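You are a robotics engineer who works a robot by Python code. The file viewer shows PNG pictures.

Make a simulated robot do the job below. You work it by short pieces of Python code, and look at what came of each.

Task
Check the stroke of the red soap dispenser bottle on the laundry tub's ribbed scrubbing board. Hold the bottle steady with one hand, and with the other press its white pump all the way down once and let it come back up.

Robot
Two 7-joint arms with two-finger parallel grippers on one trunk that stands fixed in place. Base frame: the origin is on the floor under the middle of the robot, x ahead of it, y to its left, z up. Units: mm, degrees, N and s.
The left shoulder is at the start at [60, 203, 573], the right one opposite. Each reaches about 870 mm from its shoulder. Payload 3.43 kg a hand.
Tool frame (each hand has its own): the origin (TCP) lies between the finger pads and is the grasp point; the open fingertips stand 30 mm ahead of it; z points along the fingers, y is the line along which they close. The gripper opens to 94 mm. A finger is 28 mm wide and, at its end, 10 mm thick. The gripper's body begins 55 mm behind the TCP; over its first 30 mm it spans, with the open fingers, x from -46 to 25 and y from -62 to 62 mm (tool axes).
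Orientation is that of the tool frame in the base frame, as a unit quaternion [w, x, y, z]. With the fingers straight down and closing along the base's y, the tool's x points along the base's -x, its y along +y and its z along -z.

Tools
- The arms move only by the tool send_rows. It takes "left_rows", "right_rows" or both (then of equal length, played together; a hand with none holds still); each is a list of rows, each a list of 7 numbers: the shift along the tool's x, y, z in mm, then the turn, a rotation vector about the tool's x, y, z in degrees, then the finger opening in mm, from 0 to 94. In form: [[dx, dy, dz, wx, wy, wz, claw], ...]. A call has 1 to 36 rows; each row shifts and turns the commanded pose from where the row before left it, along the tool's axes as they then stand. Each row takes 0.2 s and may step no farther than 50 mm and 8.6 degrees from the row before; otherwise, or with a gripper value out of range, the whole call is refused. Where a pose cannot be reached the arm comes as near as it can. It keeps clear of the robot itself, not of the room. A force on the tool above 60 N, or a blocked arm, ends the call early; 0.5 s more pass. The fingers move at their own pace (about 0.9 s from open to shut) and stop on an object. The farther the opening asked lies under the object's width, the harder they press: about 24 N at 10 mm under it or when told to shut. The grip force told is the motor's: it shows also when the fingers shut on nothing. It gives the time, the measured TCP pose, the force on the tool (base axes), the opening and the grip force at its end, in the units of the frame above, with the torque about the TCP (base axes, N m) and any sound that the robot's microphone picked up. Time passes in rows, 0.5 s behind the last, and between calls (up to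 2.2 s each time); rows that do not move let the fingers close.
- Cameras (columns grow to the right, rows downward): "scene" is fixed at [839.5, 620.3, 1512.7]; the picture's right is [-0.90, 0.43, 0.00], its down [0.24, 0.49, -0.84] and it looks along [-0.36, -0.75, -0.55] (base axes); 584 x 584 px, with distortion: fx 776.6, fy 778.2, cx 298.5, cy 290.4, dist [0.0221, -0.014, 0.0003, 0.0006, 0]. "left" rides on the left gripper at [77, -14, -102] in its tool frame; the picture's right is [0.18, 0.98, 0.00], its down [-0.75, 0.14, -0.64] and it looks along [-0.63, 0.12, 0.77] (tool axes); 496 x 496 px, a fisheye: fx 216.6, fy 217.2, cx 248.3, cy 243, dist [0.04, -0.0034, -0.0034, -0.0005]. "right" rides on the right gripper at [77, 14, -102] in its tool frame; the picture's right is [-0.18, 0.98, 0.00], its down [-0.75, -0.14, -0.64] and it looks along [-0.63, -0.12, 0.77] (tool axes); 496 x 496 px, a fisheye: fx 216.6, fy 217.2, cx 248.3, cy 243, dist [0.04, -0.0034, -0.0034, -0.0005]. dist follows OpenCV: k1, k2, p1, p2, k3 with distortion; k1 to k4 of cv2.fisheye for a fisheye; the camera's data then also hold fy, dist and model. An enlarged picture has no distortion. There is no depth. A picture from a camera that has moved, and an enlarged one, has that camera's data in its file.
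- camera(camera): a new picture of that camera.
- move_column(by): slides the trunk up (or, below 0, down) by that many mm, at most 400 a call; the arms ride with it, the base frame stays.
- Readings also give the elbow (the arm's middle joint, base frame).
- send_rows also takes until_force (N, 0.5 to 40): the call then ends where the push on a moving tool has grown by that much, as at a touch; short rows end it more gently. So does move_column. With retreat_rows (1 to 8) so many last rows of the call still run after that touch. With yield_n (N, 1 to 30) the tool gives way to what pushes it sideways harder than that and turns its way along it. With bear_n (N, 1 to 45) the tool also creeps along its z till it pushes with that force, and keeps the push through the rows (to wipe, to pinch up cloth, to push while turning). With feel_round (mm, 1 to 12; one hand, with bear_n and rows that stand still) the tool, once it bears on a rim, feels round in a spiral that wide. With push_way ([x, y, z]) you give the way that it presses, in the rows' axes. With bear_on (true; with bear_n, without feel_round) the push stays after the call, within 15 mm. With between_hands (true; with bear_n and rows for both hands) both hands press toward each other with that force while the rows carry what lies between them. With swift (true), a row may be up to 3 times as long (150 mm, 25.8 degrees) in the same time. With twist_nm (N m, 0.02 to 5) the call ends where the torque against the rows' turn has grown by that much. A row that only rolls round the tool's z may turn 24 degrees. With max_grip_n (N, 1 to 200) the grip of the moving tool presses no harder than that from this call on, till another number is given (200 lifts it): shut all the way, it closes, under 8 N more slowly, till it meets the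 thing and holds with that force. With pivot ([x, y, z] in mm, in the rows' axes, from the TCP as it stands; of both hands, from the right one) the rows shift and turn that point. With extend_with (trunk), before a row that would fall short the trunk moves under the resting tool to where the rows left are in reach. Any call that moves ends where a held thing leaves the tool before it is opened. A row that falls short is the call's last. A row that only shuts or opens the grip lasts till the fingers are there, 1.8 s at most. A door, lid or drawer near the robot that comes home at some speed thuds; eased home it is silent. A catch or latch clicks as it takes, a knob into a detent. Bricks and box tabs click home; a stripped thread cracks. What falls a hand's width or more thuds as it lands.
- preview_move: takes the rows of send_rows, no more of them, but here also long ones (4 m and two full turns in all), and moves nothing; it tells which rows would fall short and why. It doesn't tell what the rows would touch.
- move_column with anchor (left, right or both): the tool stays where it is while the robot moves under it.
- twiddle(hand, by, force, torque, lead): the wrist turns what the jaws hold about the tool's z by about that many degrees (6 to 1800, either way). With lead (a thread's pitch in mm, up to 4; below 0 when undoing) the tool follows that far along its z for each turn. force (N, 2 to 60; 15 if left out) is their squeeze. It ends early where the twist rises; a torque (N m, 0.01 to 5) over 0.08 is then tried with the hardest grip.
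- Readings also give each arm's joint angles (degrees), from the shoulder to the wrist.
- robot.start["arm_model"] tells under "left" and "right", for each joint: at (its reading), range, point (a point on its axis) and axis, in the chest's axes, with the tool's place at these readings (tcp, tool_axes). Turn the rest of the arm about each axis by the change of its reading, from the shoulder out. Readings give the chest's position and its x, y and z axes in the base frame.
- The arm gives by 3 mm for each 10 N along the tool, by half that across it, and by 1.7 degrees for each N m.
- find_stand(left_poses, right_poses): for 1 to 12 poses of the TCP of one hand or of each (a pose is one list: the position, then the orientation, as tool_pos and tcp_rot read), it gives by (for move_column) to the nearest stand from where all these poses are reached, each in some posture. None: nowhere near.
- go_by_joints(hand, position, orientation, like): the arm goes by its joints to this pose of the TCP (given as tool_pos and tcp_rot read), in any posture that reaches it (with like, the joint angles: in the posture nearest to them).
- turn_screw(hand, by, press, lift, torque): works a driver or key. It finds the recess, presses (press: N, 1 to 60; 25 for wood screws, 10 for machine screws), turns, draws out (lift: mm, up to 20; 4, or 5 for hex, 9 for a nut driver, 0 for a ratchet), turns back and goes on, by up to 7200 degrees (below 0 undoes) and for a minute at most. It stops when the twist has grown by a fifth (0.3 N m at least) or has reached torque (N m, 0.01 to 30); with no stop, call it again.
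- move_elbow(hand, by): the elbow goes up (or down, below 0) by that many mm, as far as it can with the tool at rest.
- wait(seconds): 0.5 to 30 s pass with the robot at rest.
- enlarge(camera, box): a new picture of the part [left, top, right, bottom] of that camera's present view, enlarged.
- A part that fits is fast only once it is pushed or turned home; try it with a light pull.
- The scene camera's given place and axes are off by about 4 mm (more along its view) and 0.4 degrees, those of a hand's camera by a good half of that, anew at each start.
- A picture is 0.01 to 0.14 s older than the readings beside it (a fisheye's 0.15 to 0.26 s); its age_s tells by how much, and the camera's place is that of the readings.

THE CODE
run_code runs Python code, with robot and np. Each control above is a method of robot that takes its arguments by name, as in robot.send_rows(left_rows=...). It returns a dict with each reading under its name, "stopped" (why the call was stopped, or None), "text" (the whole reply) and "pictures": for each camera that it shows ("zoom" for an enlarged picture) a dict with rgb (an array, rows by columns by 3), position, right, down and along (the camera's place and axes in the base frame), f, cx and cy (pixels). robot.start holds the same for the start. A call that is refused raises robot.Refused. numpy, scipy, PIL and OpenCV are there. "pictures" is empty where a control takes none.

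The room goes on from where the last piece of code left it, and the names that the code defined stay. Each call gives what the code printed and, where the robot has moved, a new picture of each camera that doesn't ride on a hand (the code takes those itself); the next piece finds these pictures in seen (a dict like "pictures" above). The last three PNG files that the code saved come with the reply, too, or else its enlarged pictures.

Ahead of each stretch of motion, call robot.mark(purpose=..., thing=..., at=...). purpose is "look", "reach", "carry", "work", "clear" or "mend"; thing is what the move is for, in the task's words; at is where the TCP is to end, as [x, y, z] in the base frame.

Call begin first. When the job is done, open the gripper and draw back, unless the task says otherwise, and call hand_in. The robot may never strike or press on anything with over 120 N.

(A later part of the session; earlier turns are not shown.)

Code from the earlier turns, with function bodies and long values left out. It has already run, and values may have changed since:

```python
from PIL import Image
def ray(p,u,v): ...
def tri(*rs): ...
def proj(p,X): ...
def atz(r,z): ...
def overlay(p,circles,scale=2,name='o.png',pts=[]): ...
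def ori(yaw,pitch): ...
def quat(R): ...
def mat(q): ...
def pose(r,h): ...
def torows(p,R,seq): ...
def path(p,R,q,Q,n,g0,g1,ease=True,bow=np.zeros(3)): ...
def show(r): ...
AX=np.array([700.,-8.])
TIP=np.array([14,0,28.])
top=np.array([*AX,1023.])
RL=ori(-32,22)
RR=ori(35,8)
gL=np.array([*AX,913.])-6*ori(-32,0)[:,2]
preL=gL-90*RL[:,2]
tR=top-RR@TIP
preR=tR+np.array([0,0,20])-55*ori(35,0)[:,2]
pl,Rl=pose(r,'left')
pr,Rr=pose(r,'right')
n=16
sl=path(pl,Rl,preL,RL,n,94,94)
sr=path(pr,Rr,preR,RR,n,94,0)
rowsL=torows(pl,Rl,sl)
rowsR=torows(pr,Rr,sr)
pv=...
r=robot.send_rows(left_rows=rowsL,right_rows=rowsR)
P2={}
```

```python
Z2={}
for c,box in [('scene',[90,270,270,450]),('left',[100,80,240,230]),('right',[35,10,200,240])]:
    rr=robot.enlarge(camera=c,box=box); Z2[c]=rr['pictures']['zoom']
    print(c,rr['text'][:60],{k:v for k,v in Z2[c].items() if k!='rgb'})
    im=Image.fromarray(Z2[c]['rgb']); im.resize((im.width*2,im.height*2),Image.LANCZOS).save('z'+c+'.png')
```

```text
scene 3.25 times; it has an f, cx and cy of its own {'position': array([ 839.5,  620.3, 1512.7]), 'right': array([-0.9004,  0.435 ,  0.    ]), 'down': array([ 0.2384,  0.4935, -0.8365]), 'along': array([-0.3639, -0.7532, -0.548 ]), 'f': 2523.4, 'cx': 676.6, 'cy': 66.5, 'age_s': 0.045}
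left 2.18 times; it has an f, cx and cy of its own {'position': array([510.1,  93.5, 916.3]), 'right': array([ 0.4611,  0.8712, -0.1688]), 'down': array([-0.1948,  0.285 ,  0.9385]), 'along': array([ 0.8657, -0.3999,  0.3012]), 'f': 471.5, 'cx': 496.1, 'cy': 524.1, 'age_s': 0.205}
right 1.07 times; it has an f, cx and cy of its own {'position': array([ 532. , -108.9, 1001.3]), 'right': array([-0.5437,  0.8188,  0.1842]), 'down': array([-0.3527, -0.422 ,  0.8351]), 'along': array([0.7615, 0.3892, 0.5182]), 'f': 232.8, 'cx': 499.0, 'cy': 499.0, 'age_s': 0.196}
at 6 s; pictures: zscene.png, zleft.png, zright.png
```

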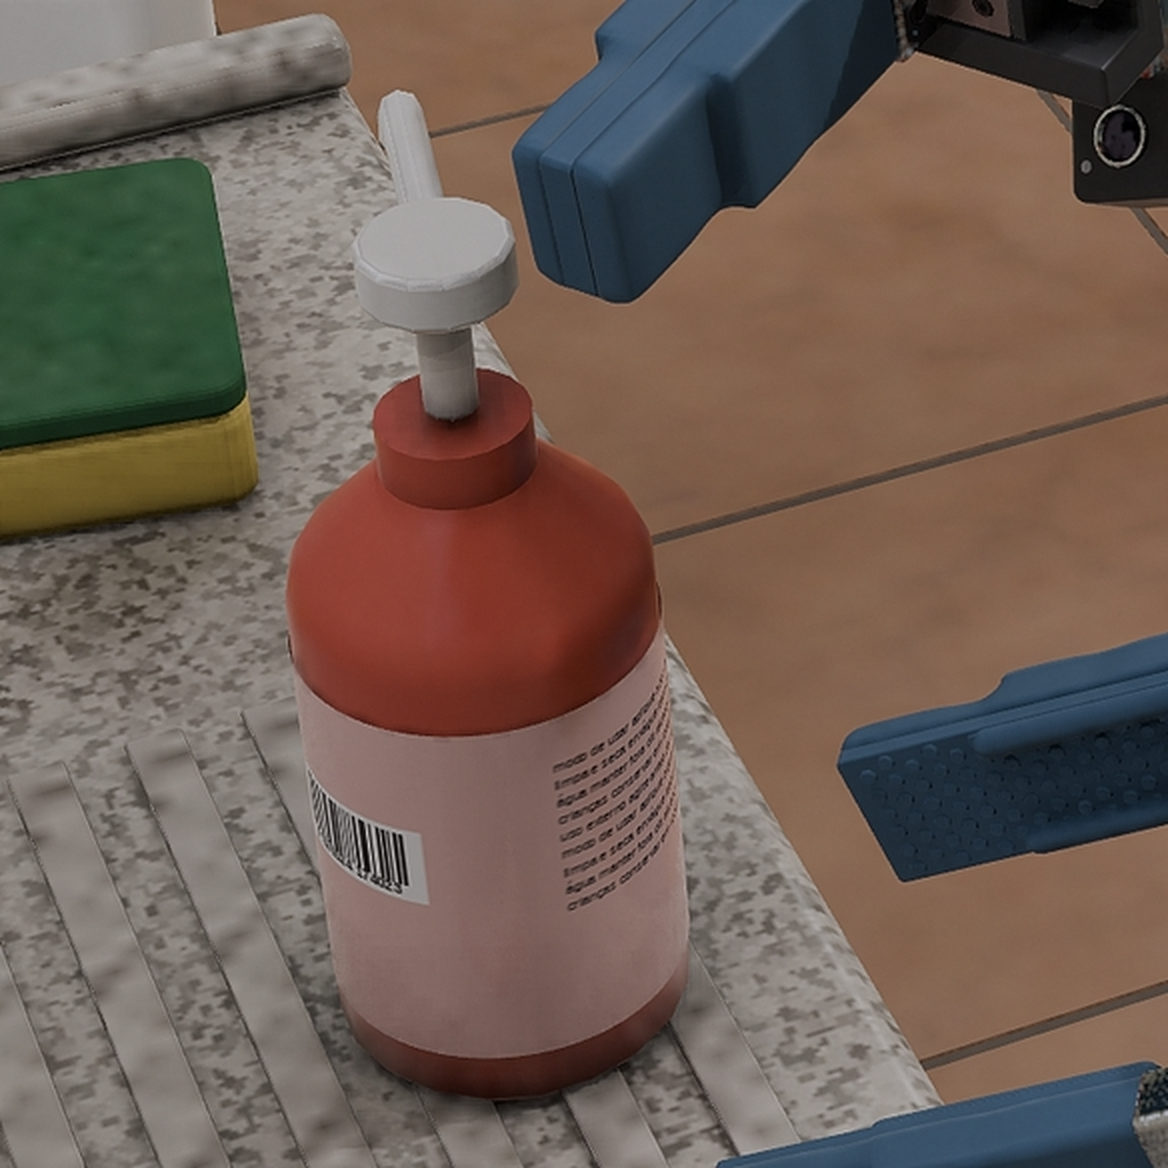

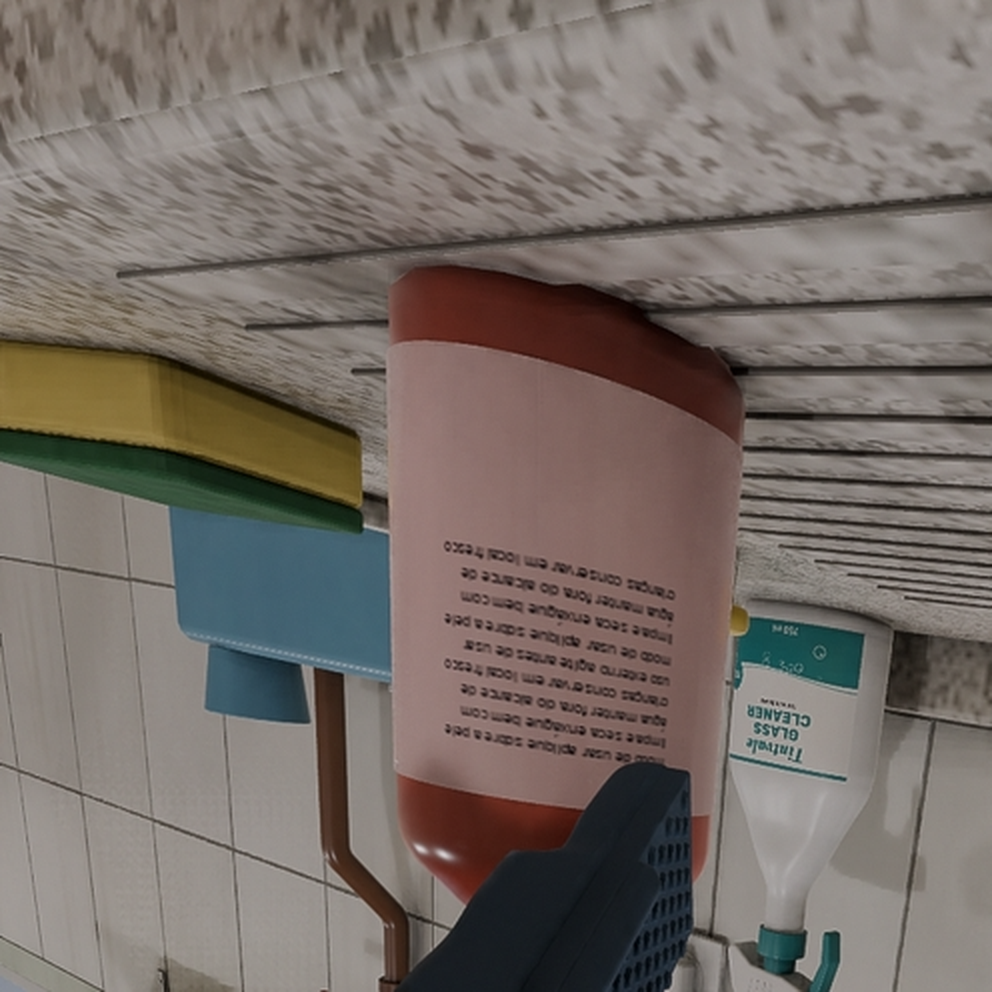

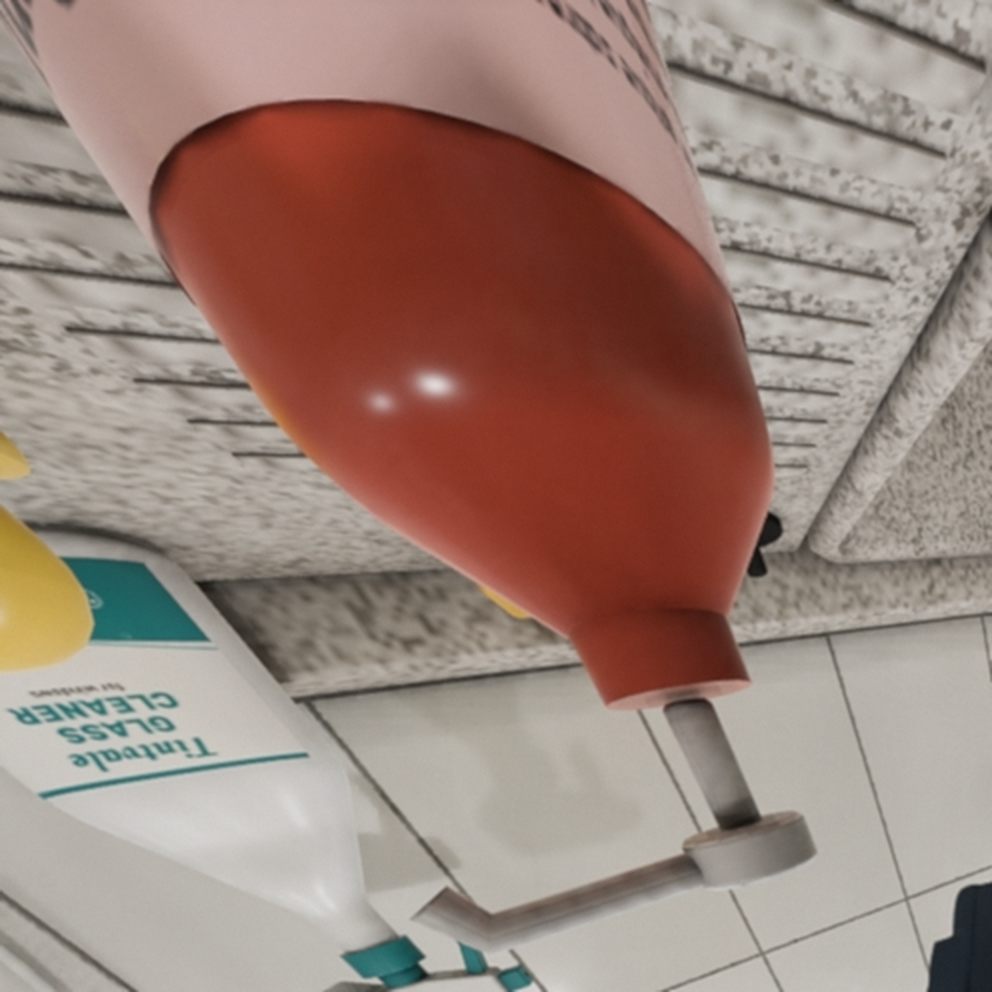

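```python
def r2(p,u,v): return ray(p,u/2-0.25,v/2-0.25)
print('collar',tri(r2(Z2['scene'],453,414),r2(Z2['right'],678,695)))
print('top',tri(r2(Z2['scene'],435,245),r2(Z2['right'],759,858)))
for z in [1021,1023,1025]: print(atz(r2(Z2['scene'],435,245),z))
from scipy.optimize import least_squares
def sd(rr,c):
    o,d=rr; d2=d[:2]/np.linalg.norm(d[:2]); return d2[0]*(c[1]-o[1])-d2[1]*(c[0]-o[0])
E=[(Z2['left'],390,350),(Z2['left'],396,760),(Z2['left'],743,450),(Z2['left'],711,810),(Z2['right'],50,95),(Z2['right'],140,225),(Z2['right'],660,70),(Z2['right'],715,240)]
res=least_squares(lambda x:[abs(sd(r2(*e),x[:2]))-x[2] for e in E],[675,-95,33.5]);print(res.x,res.fun.round(1))
E2=[(Z2['scene'],296,690),(Z2['scene'],336,980),(Z2['scene'],665,650),(Z2['scene'],689,940)]
print([round(sd(r2(*e),res.x[:2]),1) for e in E2])
A=res.x[:2]
cs=[(*A,z,r_) for z,r_ in [(1023,13.5),(1012,13.5),(986,13.5),(975,13.5),(939,res.x[2]),(860,res.x[2])]]
for c in Z2: overlay(Z2[c],cs,name='o'+c+'.png')
```

```text
collar (array([670.4, -97.4, 984.2]), [2.1, 2.1])
top (array([ 669.7,  -96.5, 1020.4]), [1.7, 1.7])
[ 670.5  -92.7 1021. ]
[ 671.2  -89.8 1023. ]
[ 671.9  -86.9 1025. ]
[666.17096979 -98.53804413  33.47909876] [-0.7 -0.3  0.1 -0.7  0.5  0.3  0.1  0.7]
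[np.float64(-37.2), np.float64(-37.7), np.float64(29.8), np.float64(29.1)]
at 6 s; pictures: oscene.png, oleft.png, oright.png
```

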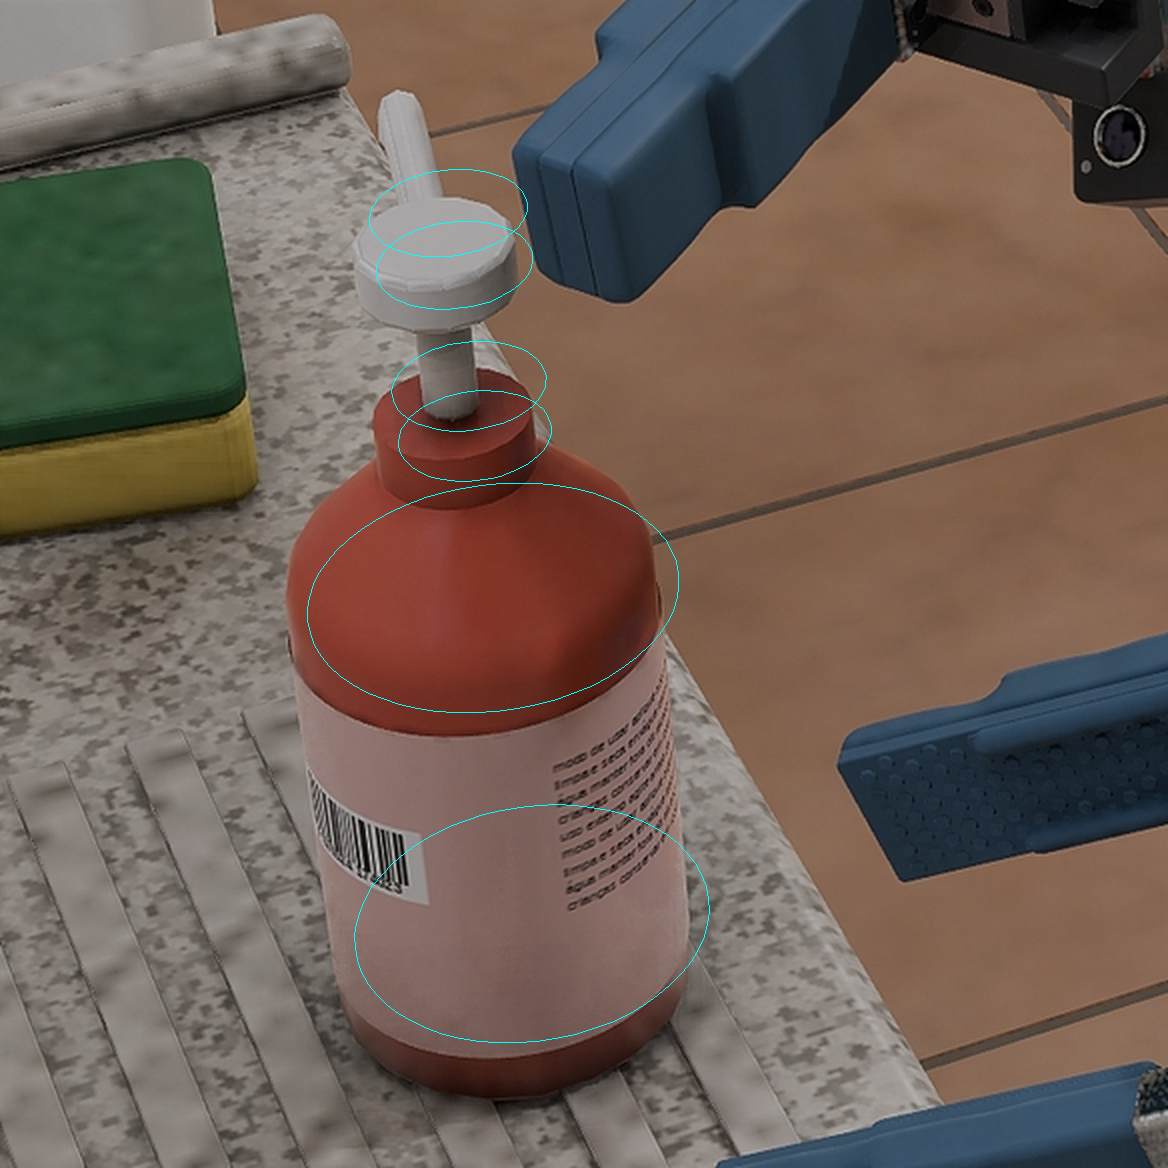

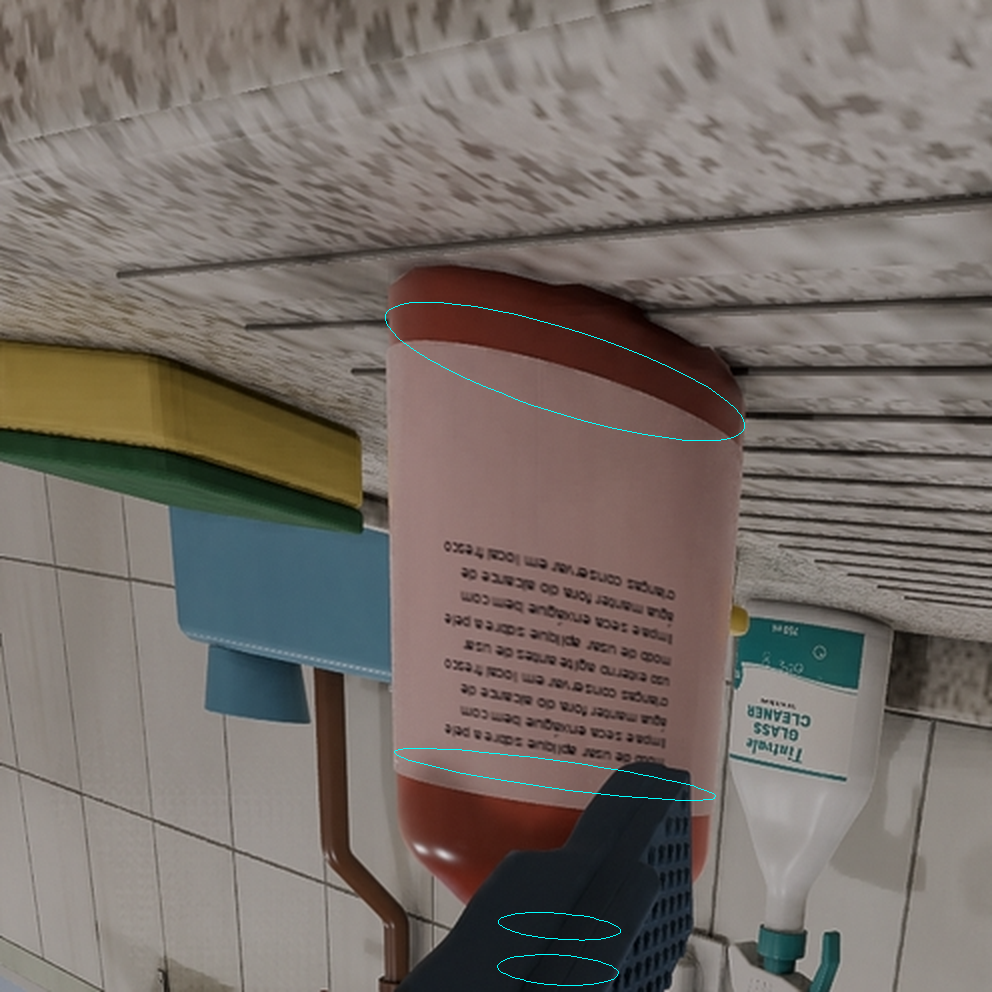

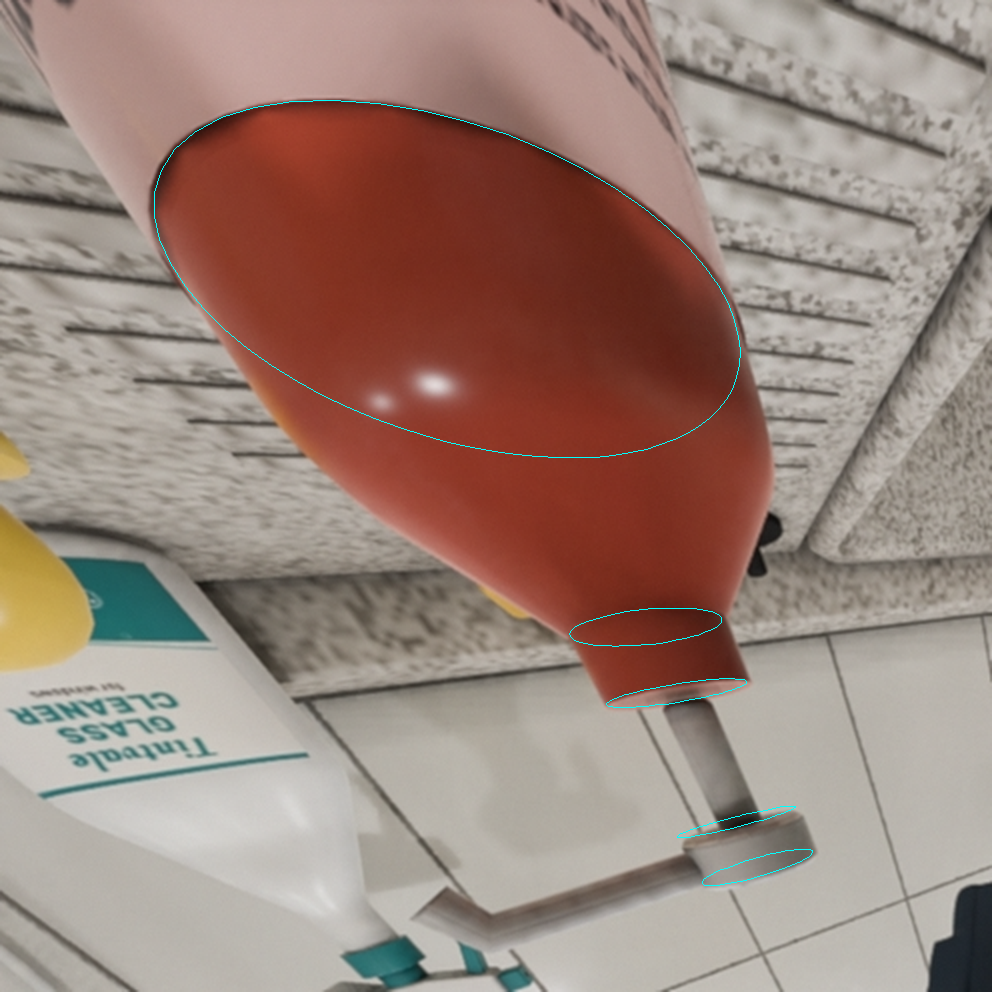

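```python
AX=np.array([666.3,-98.5]); top=np.array([*AX,1023.])
RL=ori(-40,22); RR=ori(28,8)
gL=np.array([*AX,913.])-6*ori(-40,0)[:,2]
preL=gL-80*RL[:,2]
tR=top-RR@TIP
preR=tR+np.array([0,0,20])-40*ori(28,0)[:,2]
pl,Rl=pose(r,'left');pr,Rr=pose(r,'right')
n=7
rowsL=torows(pl,Rl,path(pl,Rl,preL,RL,n,94,94,bow=np.array([-8.,0,0])));rowsR=torows(pr,Rr,path(pr,Rr,preR,RR,n,0,0))
pv=robot.preview_move(left_rows=rowsL+torows(preL,RL,[(gL,RL,94)]*3),right_rows=rowsR+torows(preR,RR,[(preR,RR,0),(tR+[0,0,12],RR,0),(tR-[0,0,28],RR,0)]));show(pv)
print(preL,preR)
if 'every row is in reach' in pv['text']:
    robot.mark(purpose='reach',thing='red soap dispenser bottle',at=[float(v) for v in preL])
    r=robot.send_rows(left_rows=rowsL,right_rows=rowsR); show(r)
    Z3={}
    for c,box in [('left',[150,70,340,290]),('right',[140,0,340,240])]:
        Z3[c]=robot.enlarge(camera=c,box=box)['pictures']['zoom']
        overlay(Z3[c],[(*AX,z,r_) for z,r_ in [(1023,13.5),(1012,13.5),(986,13.5),(975,13.5),(939,33.5),(866,33.5)]],name='o'+c+'.png')
```

```text
every row is in reach
[604.88261018 -46.96469085 942.96852747] [ 608.22051744 -129.38140867 1060.76059979]
t: 8.1
left_tool_pos: [604.7, -46.1, 942.8]
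left_tcp_rot: [0.524, 0.284, 0.78, -0.19]
left_wrist_force: [0.9, 0.1, 0.2]
left_torque: [-0.01, 0.02, 0.0]
left_finger_gap: 93.9
left_grasp_force: 0.0
left_joint angles: [-24.3, 18.9, 8.6, 84.5, -7.5, 20.8, -13.2]
left_elbow: [189.4, 245.8, 998.5]
right_tool_pos: [608.4, -128.1, 1060.9]
right_tcp_rot: [0.639, -0.181, 0.731, 0.157]
right_wrist_force: [0.1, -0.2, -0.8]
right_torque: [0.01, 0.03, 0.01]
right_finger_gap: 0.0
right_grasp_force: 18.4
right_joint angles: [-26.0, 5.9, -8.7, 81.3, 19.3, 20.4, -37.7]
right_elbow: [125.9, -292.2, 1008.2]
left joints allow a turn about the tool's z of: [200.0, -230.0]
right joints allow a turn about the tool's z of: [240.0, -140.0]
trunk travel left (down, up): [-238.0, 12.0]
chest position: [1.7, 0.6, 681.1]
chest axes: [[1.0, 0.0, -0.0023], [0.0, 1.0, 0.0004], [0.0023, -0.0004, 1.0]]
at 8 s; pictures: scene, oleft.png, oright.png
```

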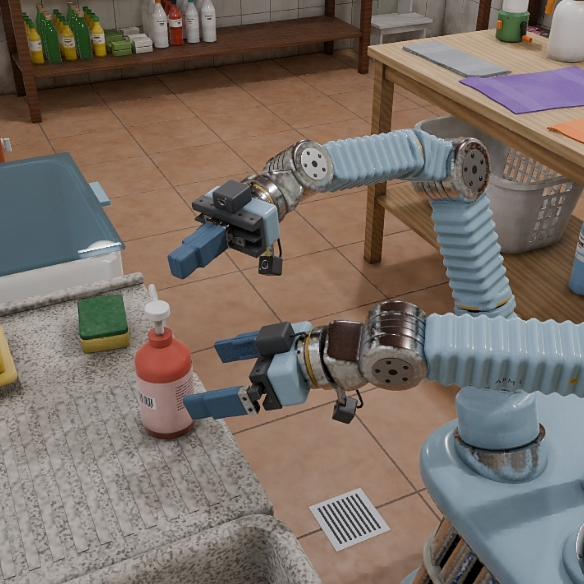

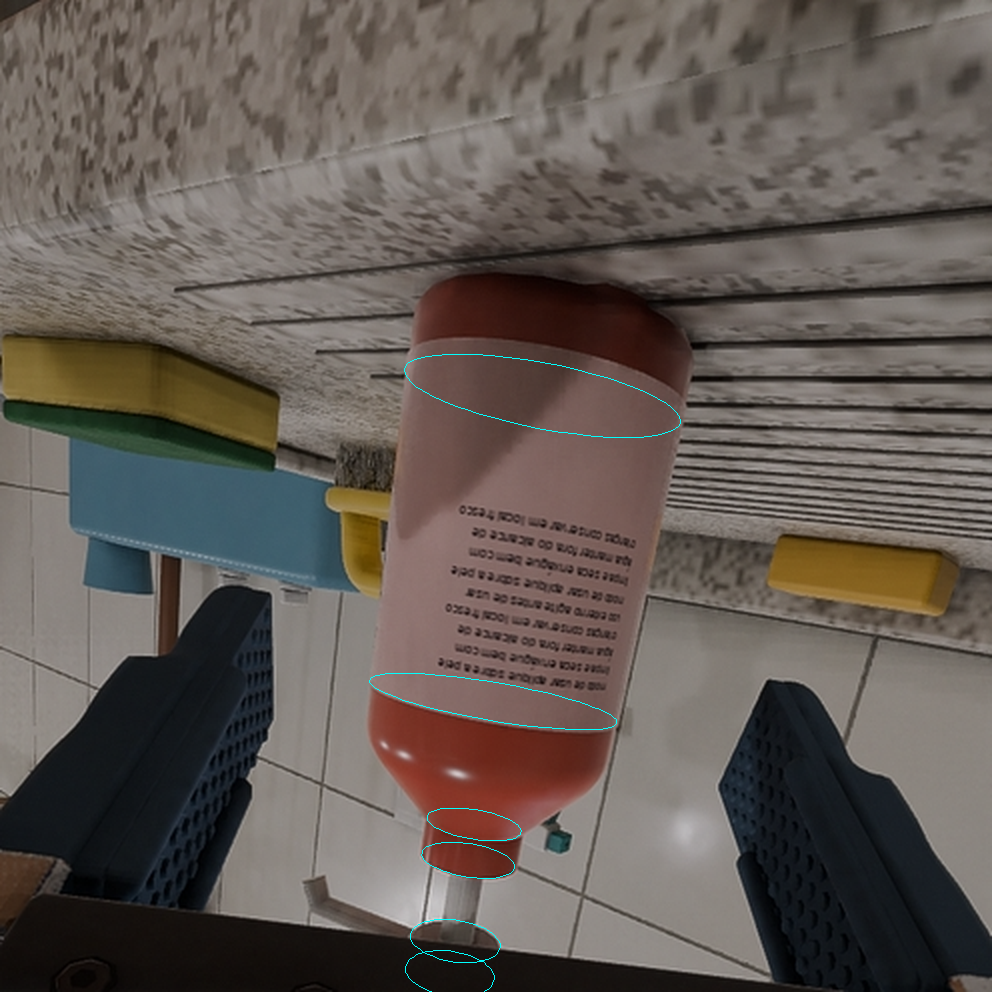

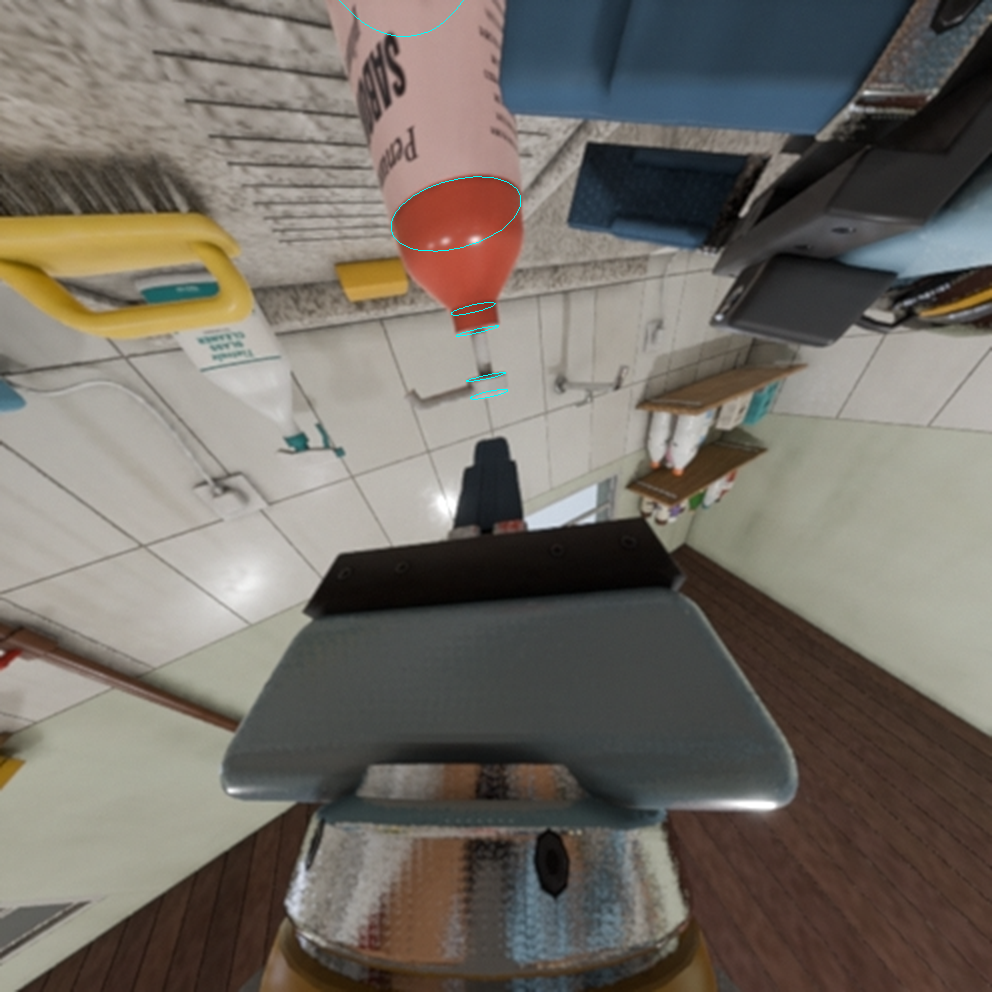

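```python
pl,Rl=pose(r,'left')
robot.mark(purpose='reach',thing='red soap dispenser bottle',at=[float(v) for v in gL])
r=robot.send_rows(left_rows=torows(pl,Rl,path(pl,Rl,gL,RL,6,94,88))); show(r)
CS=lambda:[(*AX,z,r_) for z,r_ in [(1023,13.5),(1012,13.5),(986,13.5),(975,13.5),(939,33.5),(864,33.5)]]
for c,box in [('left',[150,100,340,290]),('right',[180,20,320,200])]:
    Z3[c]=robot.enlarge(camera=c,box=box)['pictures']['zoom']
    overlay(Z3[c],CS(),name='o'+c+'.png')
```

```text
t: 9.9
left_tool_pos: [661.5, -96.8, 911.1]
left_tcp_rot: [0.524, 0.285, 0.779, -0.194]
left_wrist_force: [0.2, -0.1, 0.2]
left_torque: [0.03, 0.0, 0.02]
left_finger_gap: 88.4
left_grasp_force: 0.1
left_joint angles: [-26.2, 32.2, 7.6, 71.9, -8.8, 20.1, -12.8]
left_elbow: [248.2, 203.4, 972.2]
right_tool_pos: [608.4, -128.1, 1060.9]
right_tcp_rot: [0.639, -0.182, 0.731, 0.159]
right_wrist_force: [-0.5, 1.0, 1.5]
right_torque: [-0.03, -0.02, 0.0]
right_finger_gap: 0.0
right_grasp_force: 18.8
right_joint angles: [-26.1, 5.9, -8.7, 81.3, 19.1, 20.4, -37.6]
right_elbow: [127.5, -291.3, 1007.5]
left joints allow a turn about the tool's z of: [190.0, -230.0]
trunk travel left (down, up): [-238.0, 12.0]
chest position: [1.8, 0.4, 681.1]
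chest axes: [[1.0, 0.0, -0.0024], [0.0, 1.0, 0.0006], [0.0024, -0.0006, 1.0]]
at 10 s; pictures: scene, oleft.png, oright.png
```

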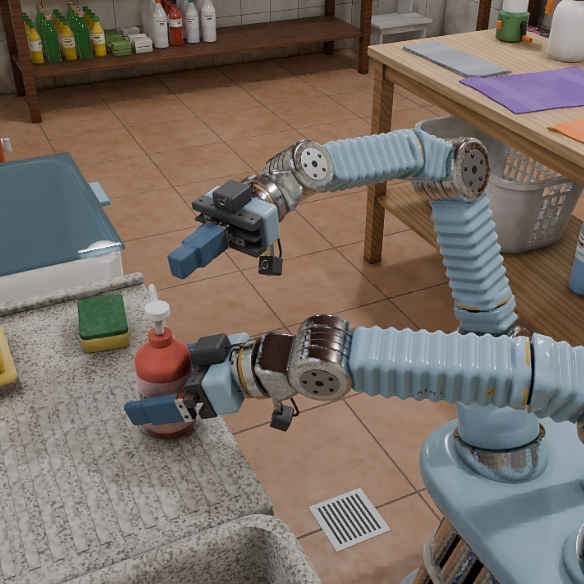

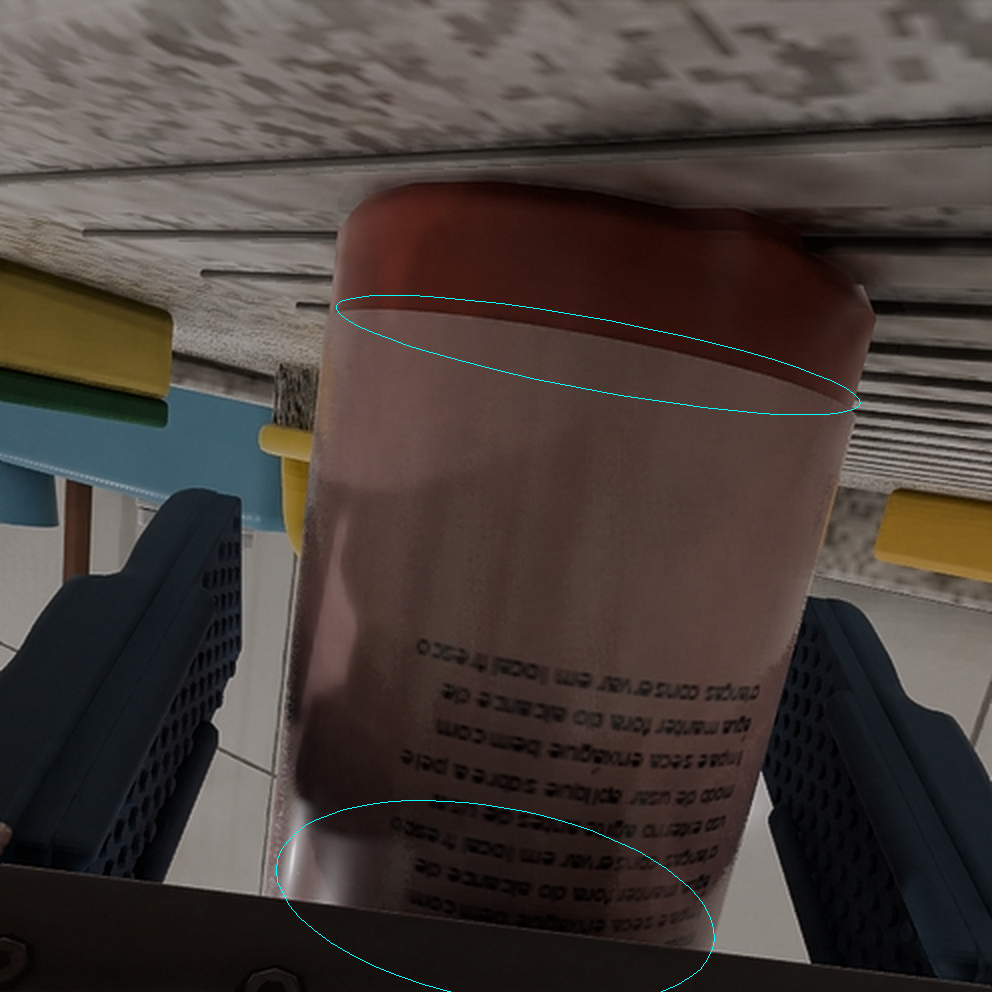

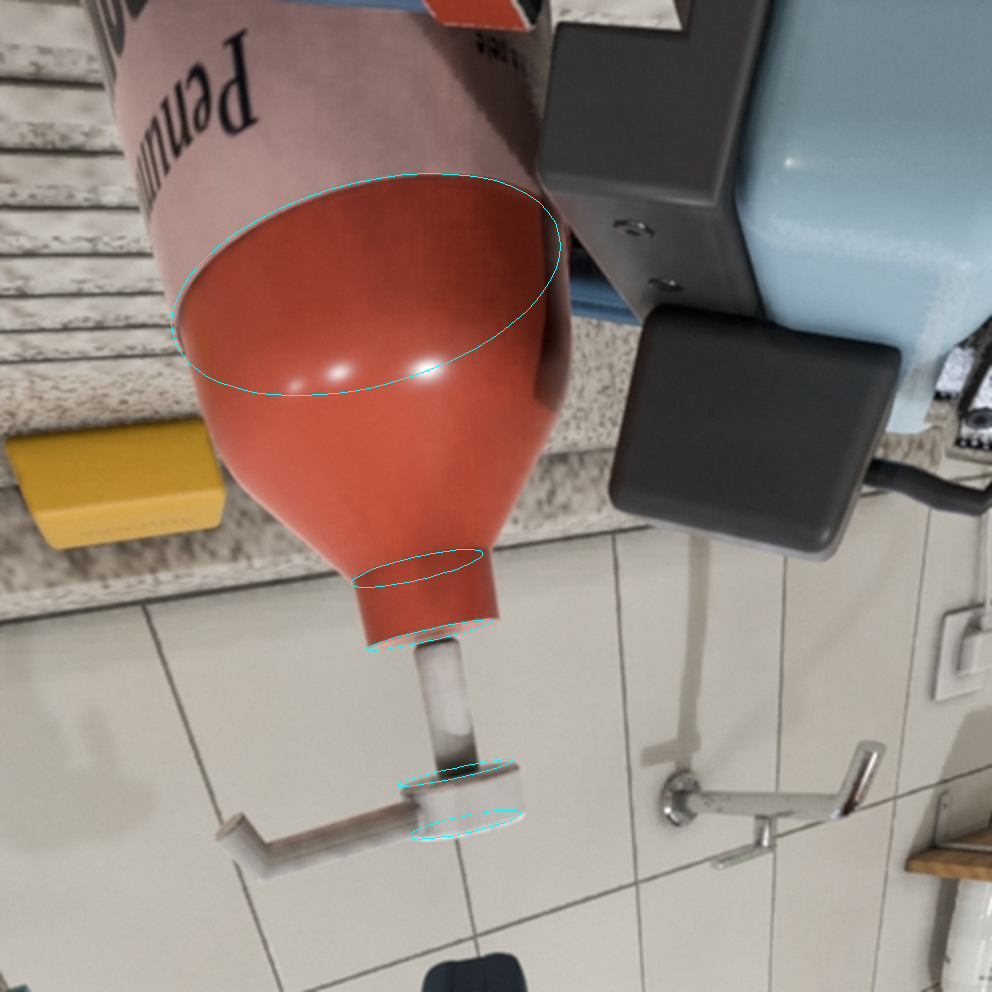

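```python
robot.mark(purpose='reach',thing='red soap dispenser bottle',at=[662.4,-95.6,911])
r=robot.send_rows(left_rows=[[0,1.5,0,0,0,0,78],[0,0,0,0,0,0,0]],max_grip_n=20); show(r)
for c,box in [('left',[150,100,340,290]),('right',[180,20,320,200])]:
    Z3[c]=robot.enlarge(camera=c,box=box)['pictures']['zoom']
    overlay(Z3[c],CS(),name='o'+c+'.png')
```

```text
t: 11.0
left_tool_pos: [662.2, -95.7, 913.2]
left_tcp_rot: [0.525, 0.286, 0.778, -0.194]
left_wrist_force: [1.2, 0.9, 0.9]
left_torque: [-0.01, 0.0, -0.01]
left_finger_gap: 68.3
left_grasp_force: 18.6
left_joint angles: [-25.9, 32.2, 7.8, 72.0, -8.7, 19.9, -13.1]
left_elbow: [252.0, 202.2, 970.8]
right_tool_pos: [608.4, -128.1, 1060.9]
right_tcp_rot: [0.639, -0.182, 0.731, 0.159]
right_wrist_force: [0.4, -0.4, 0.1]
right_torque: [0.02, -0.01, 0.03]
right_finger_gap: 0.0
right_grasp_force: 19.0
right_joint angles: [-26.0, 5.9, -8.7, 81.3, 19.2, 20.4, -37.6]
right_elbow: [127.1, -292.8, 1006.7]
left joints allow a turn about the tool's z of: [190.0, -230.0]
trunk travel left (down, up): [-238.0, 12.0]
chest position: [1.8, 0.4, 681.1]
chest axes: [[1.0, 0.0, -0.0023], [0.0, 1.0, 0.0006], [0.0023, -0.0006, 1.0]]
at 11 s; pictures: scene, oleft.png, oright.png
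```

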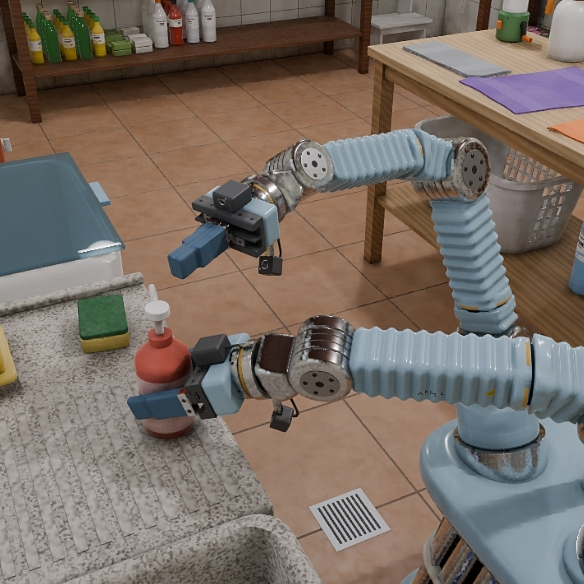

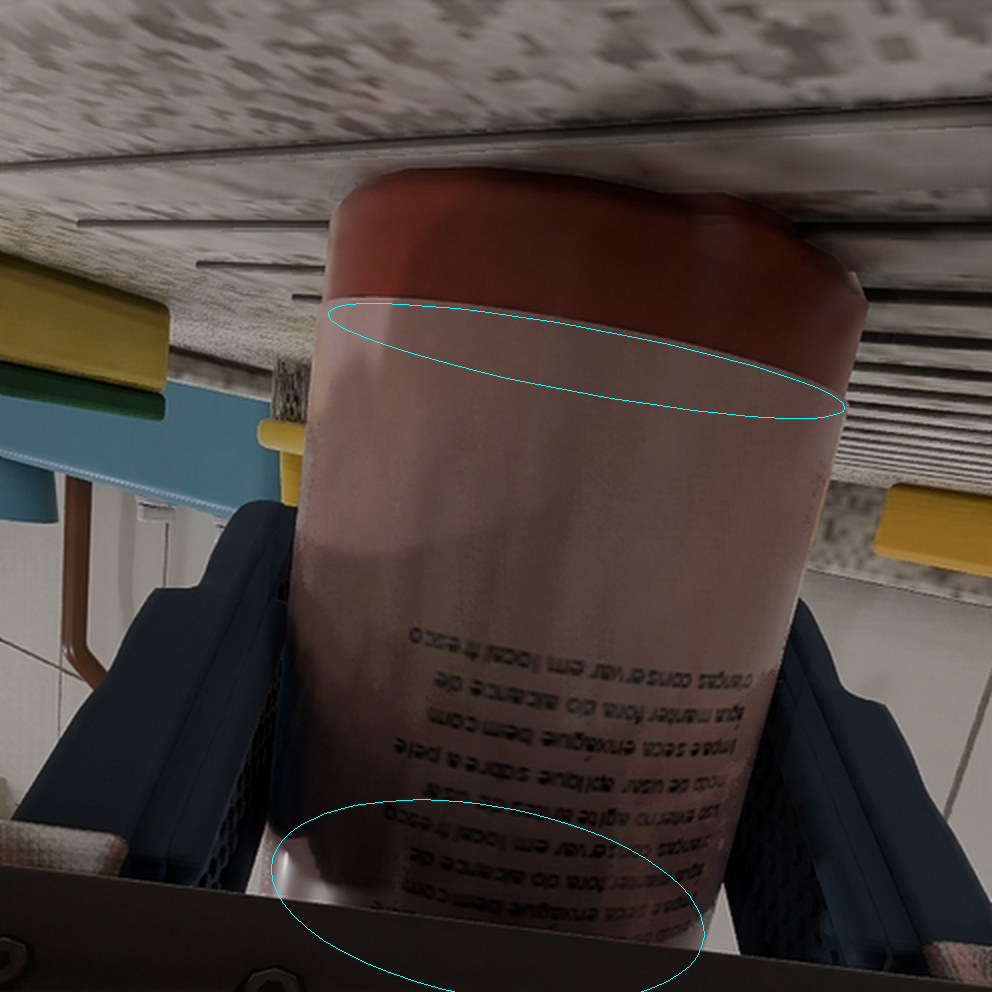

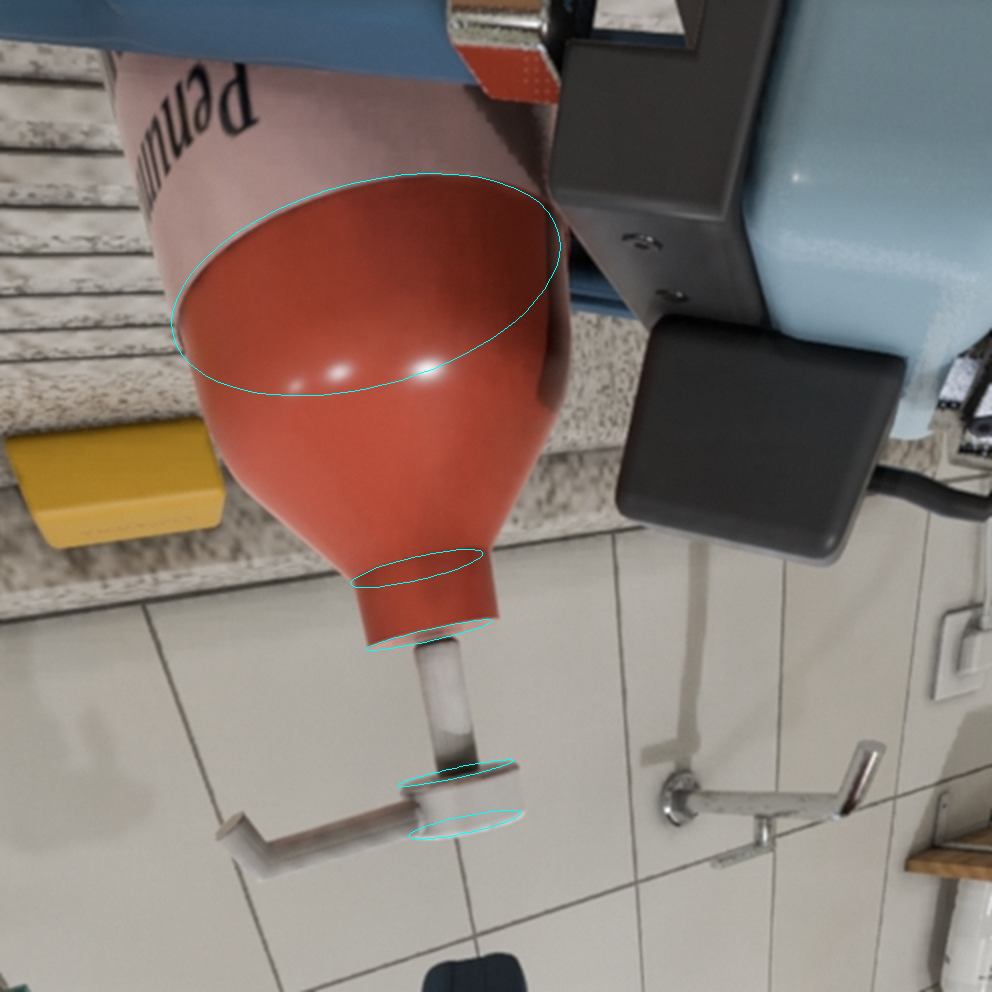

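```python
top=np.array([666.3,-98.0,1023.]); TIP=np.array([14,0,27.])
tR=top-RR@TIP
ovR=tR+[0,0,5]
pr,Rr=pose(r,'right')
robot.mark(purpose='reach',thing='white pump',at=[float(v) for v in ovR])
r=robot.send_rows(right_rows=torows(pr,Rr,path(pr,Rr,ovR,RR,5,0,0,bow=np.array([0,0,3.])))); show(r); print(ovR)
def looks(tag=''):
    out={}
    for c,box in [('scene',[120,265,210,355]),('right',[200,120,300,220])]:
        out[c]=robot.enlarge(camera=c,box=box)['pictures']['zoom']
        im=Image.fromarray(out[c]['rgb']); im.resize((im.width*2,im.height*2),Image.LANCZOS).save(tag+c+'.png')
    return out
K0=looks('k0')
```

```text
t: 12.5
left_tool_pos: [662.2, -95.7, 913.2]
left_tcp_rot: [0.525, 0.286, 0.778, -0.194]
left_wrist_force: [0.7, 1.0, 2.8]
left_torque: [0.0, 0.02, 0.0]
left_finger_gap: 68.5
left_grasp_force: 18.7
left_joint angles: [-26.0, 32.1, 7.7, 72.0, -8.7, 19.9, -13.0]
left_elbow: [252.0, 202.2, 970.8]
right_tool_pos: [645.1, -108.7, 1045.5]
right_tcp_rot: [0.636, -0.184, 0.733, 0.156]
right_wrist_force: [0.1, -0.4, 0.2]
right_torque: [-0.05, -0.01, 0.0]
right_finger_gap: 0.0
right_grasp_force: 18.9
right_joint angles: [-24.7, 12.3, -7.8, 76.5, 21.1, 19.3, -39.2]
right_elbow: [160.8, -275.6, 1006.1]
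right joints allow a turn about the tool's z of: [240.0, -190.0]
trunk travel left (down, up): [-238.0, 12.0]
chest position: [1.8, 0.4, 681.1]
chest axes: [[1.0, 0.0, -0.0024], [0.0, 1.0, 0.0005], [0.0024, -0.0005, 1.0]]
[ 644.41277596 -109.63764346 1045.62142669]
at 13 s; pictures: scene, k0scene.png, k0right.png
```

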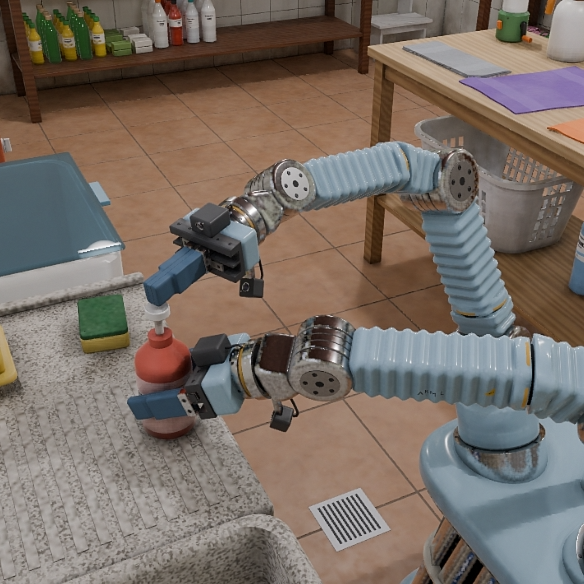

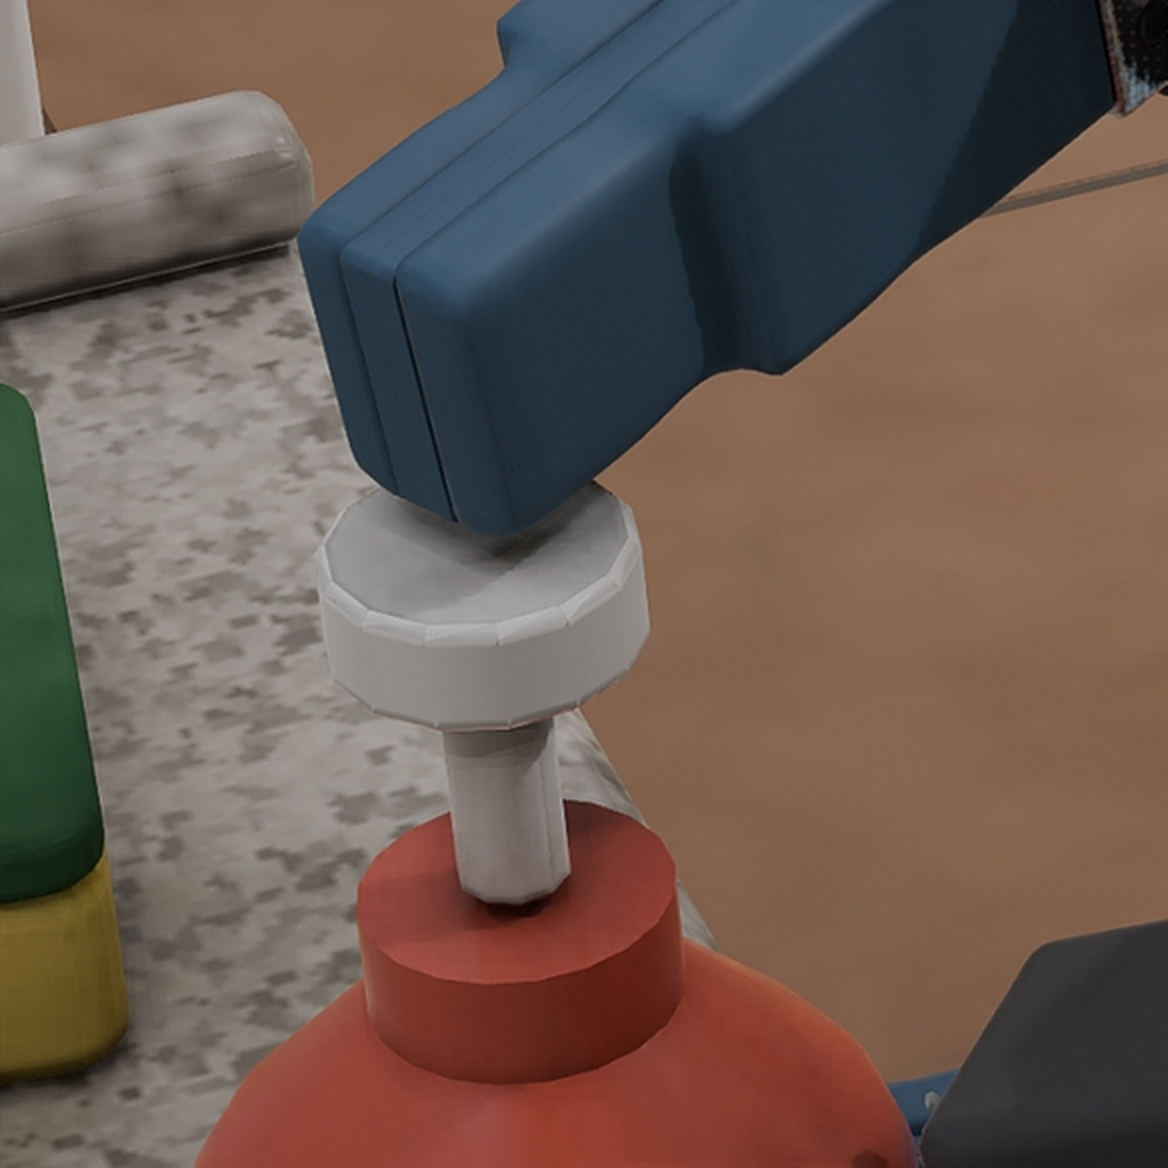

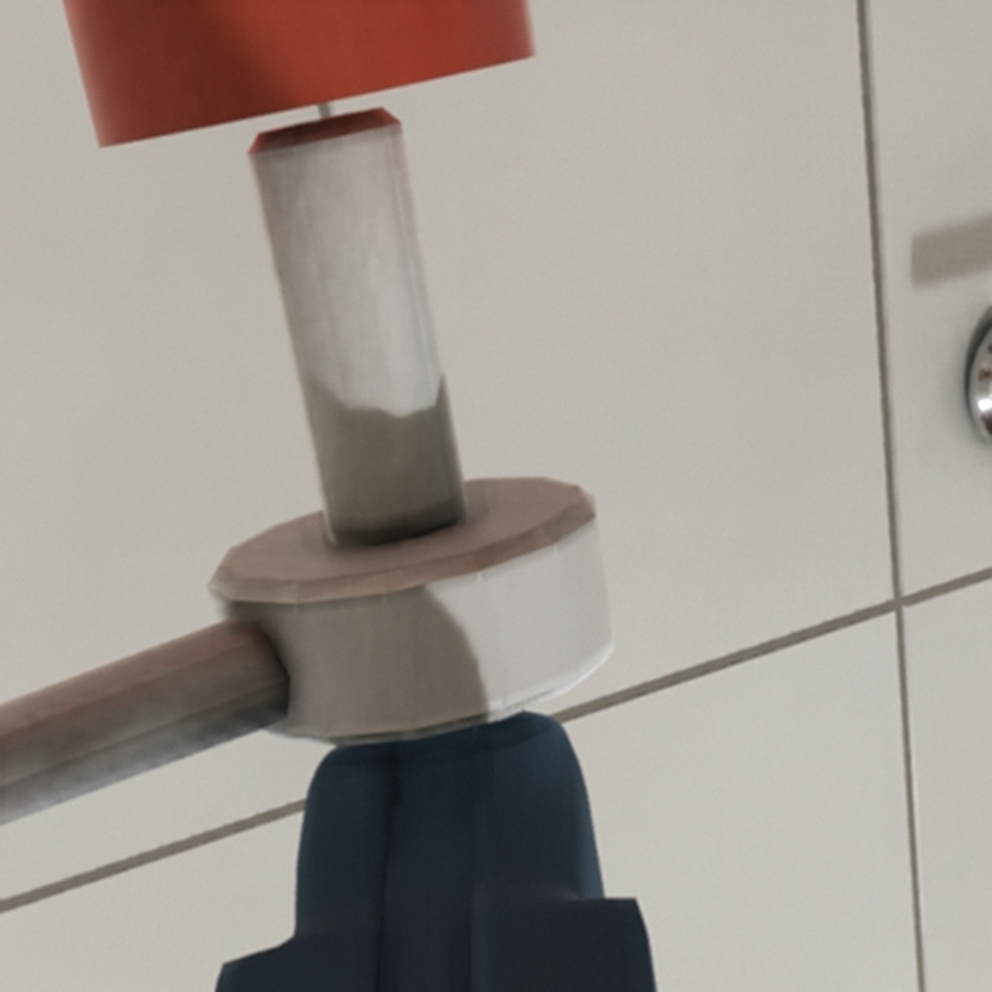

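```python
pr,Rr=pose(r,'right'); z0=pr[2]
dn=Rr.T@np.array([0,0,-1.])
robot.mark(purpose='work',thing='white pump',at=[float(pr[0]),float(pr[1]),float(z0-30)])
r=robot.send_rows(right_rows=[[*map(float,dn*3),0,0,0,0]]*6,until_force=35); show(r)
K1=looks('k1')
```

```text
t: 14.3
left_tool_pos: [662.2, -95.6, 913.2]
left_tcp_rot: [0.525, 0.286, 0.778, -0.194]
left_wrist_force: [1.3, -0.3, 2.4]
left_torque: [0.01, 0.01, -0.06]
left_finger_gap: 68.5
left_grasp_force: 18.6
left_joint angles: [-25.9, 32.2, 7.8, 71.9, -8.7, 19.9, -13.1]
left_elbow: [252.0, 202.2, 970.8]
right_tool_pos: [643.2, -110.7, 1031.1]
right_tcp_rot: [0.641, -0.181, 0.729, 0.156]
right_wrist_force: [0.4, -0.6, 8.0]
right_torque: [0.09, -0.2, -0.03]
right_finger_gap: 0.0
right_grasp_force: 19.1
right_joint angles: [-21.1, 11.4, -4.1, 80.5, 25.7, 15.9, -44.8]
right_elbow: [156.1, -285.8, 1003.4]
right joints allow a turn about the tool's z of: [240.0, -190.0]
trunk travel left (down, up): [-238.0, 12.0]
chest position: [1.5, 0.5, 681.2]
chest axes: [[1.0, 0.0, -0.0018], [0.0, 1.0, 0.0004], [0.0018, -0.0004, 1.0]]
at 14 s; pictures: scene, k1scene.png, k1right.png
```

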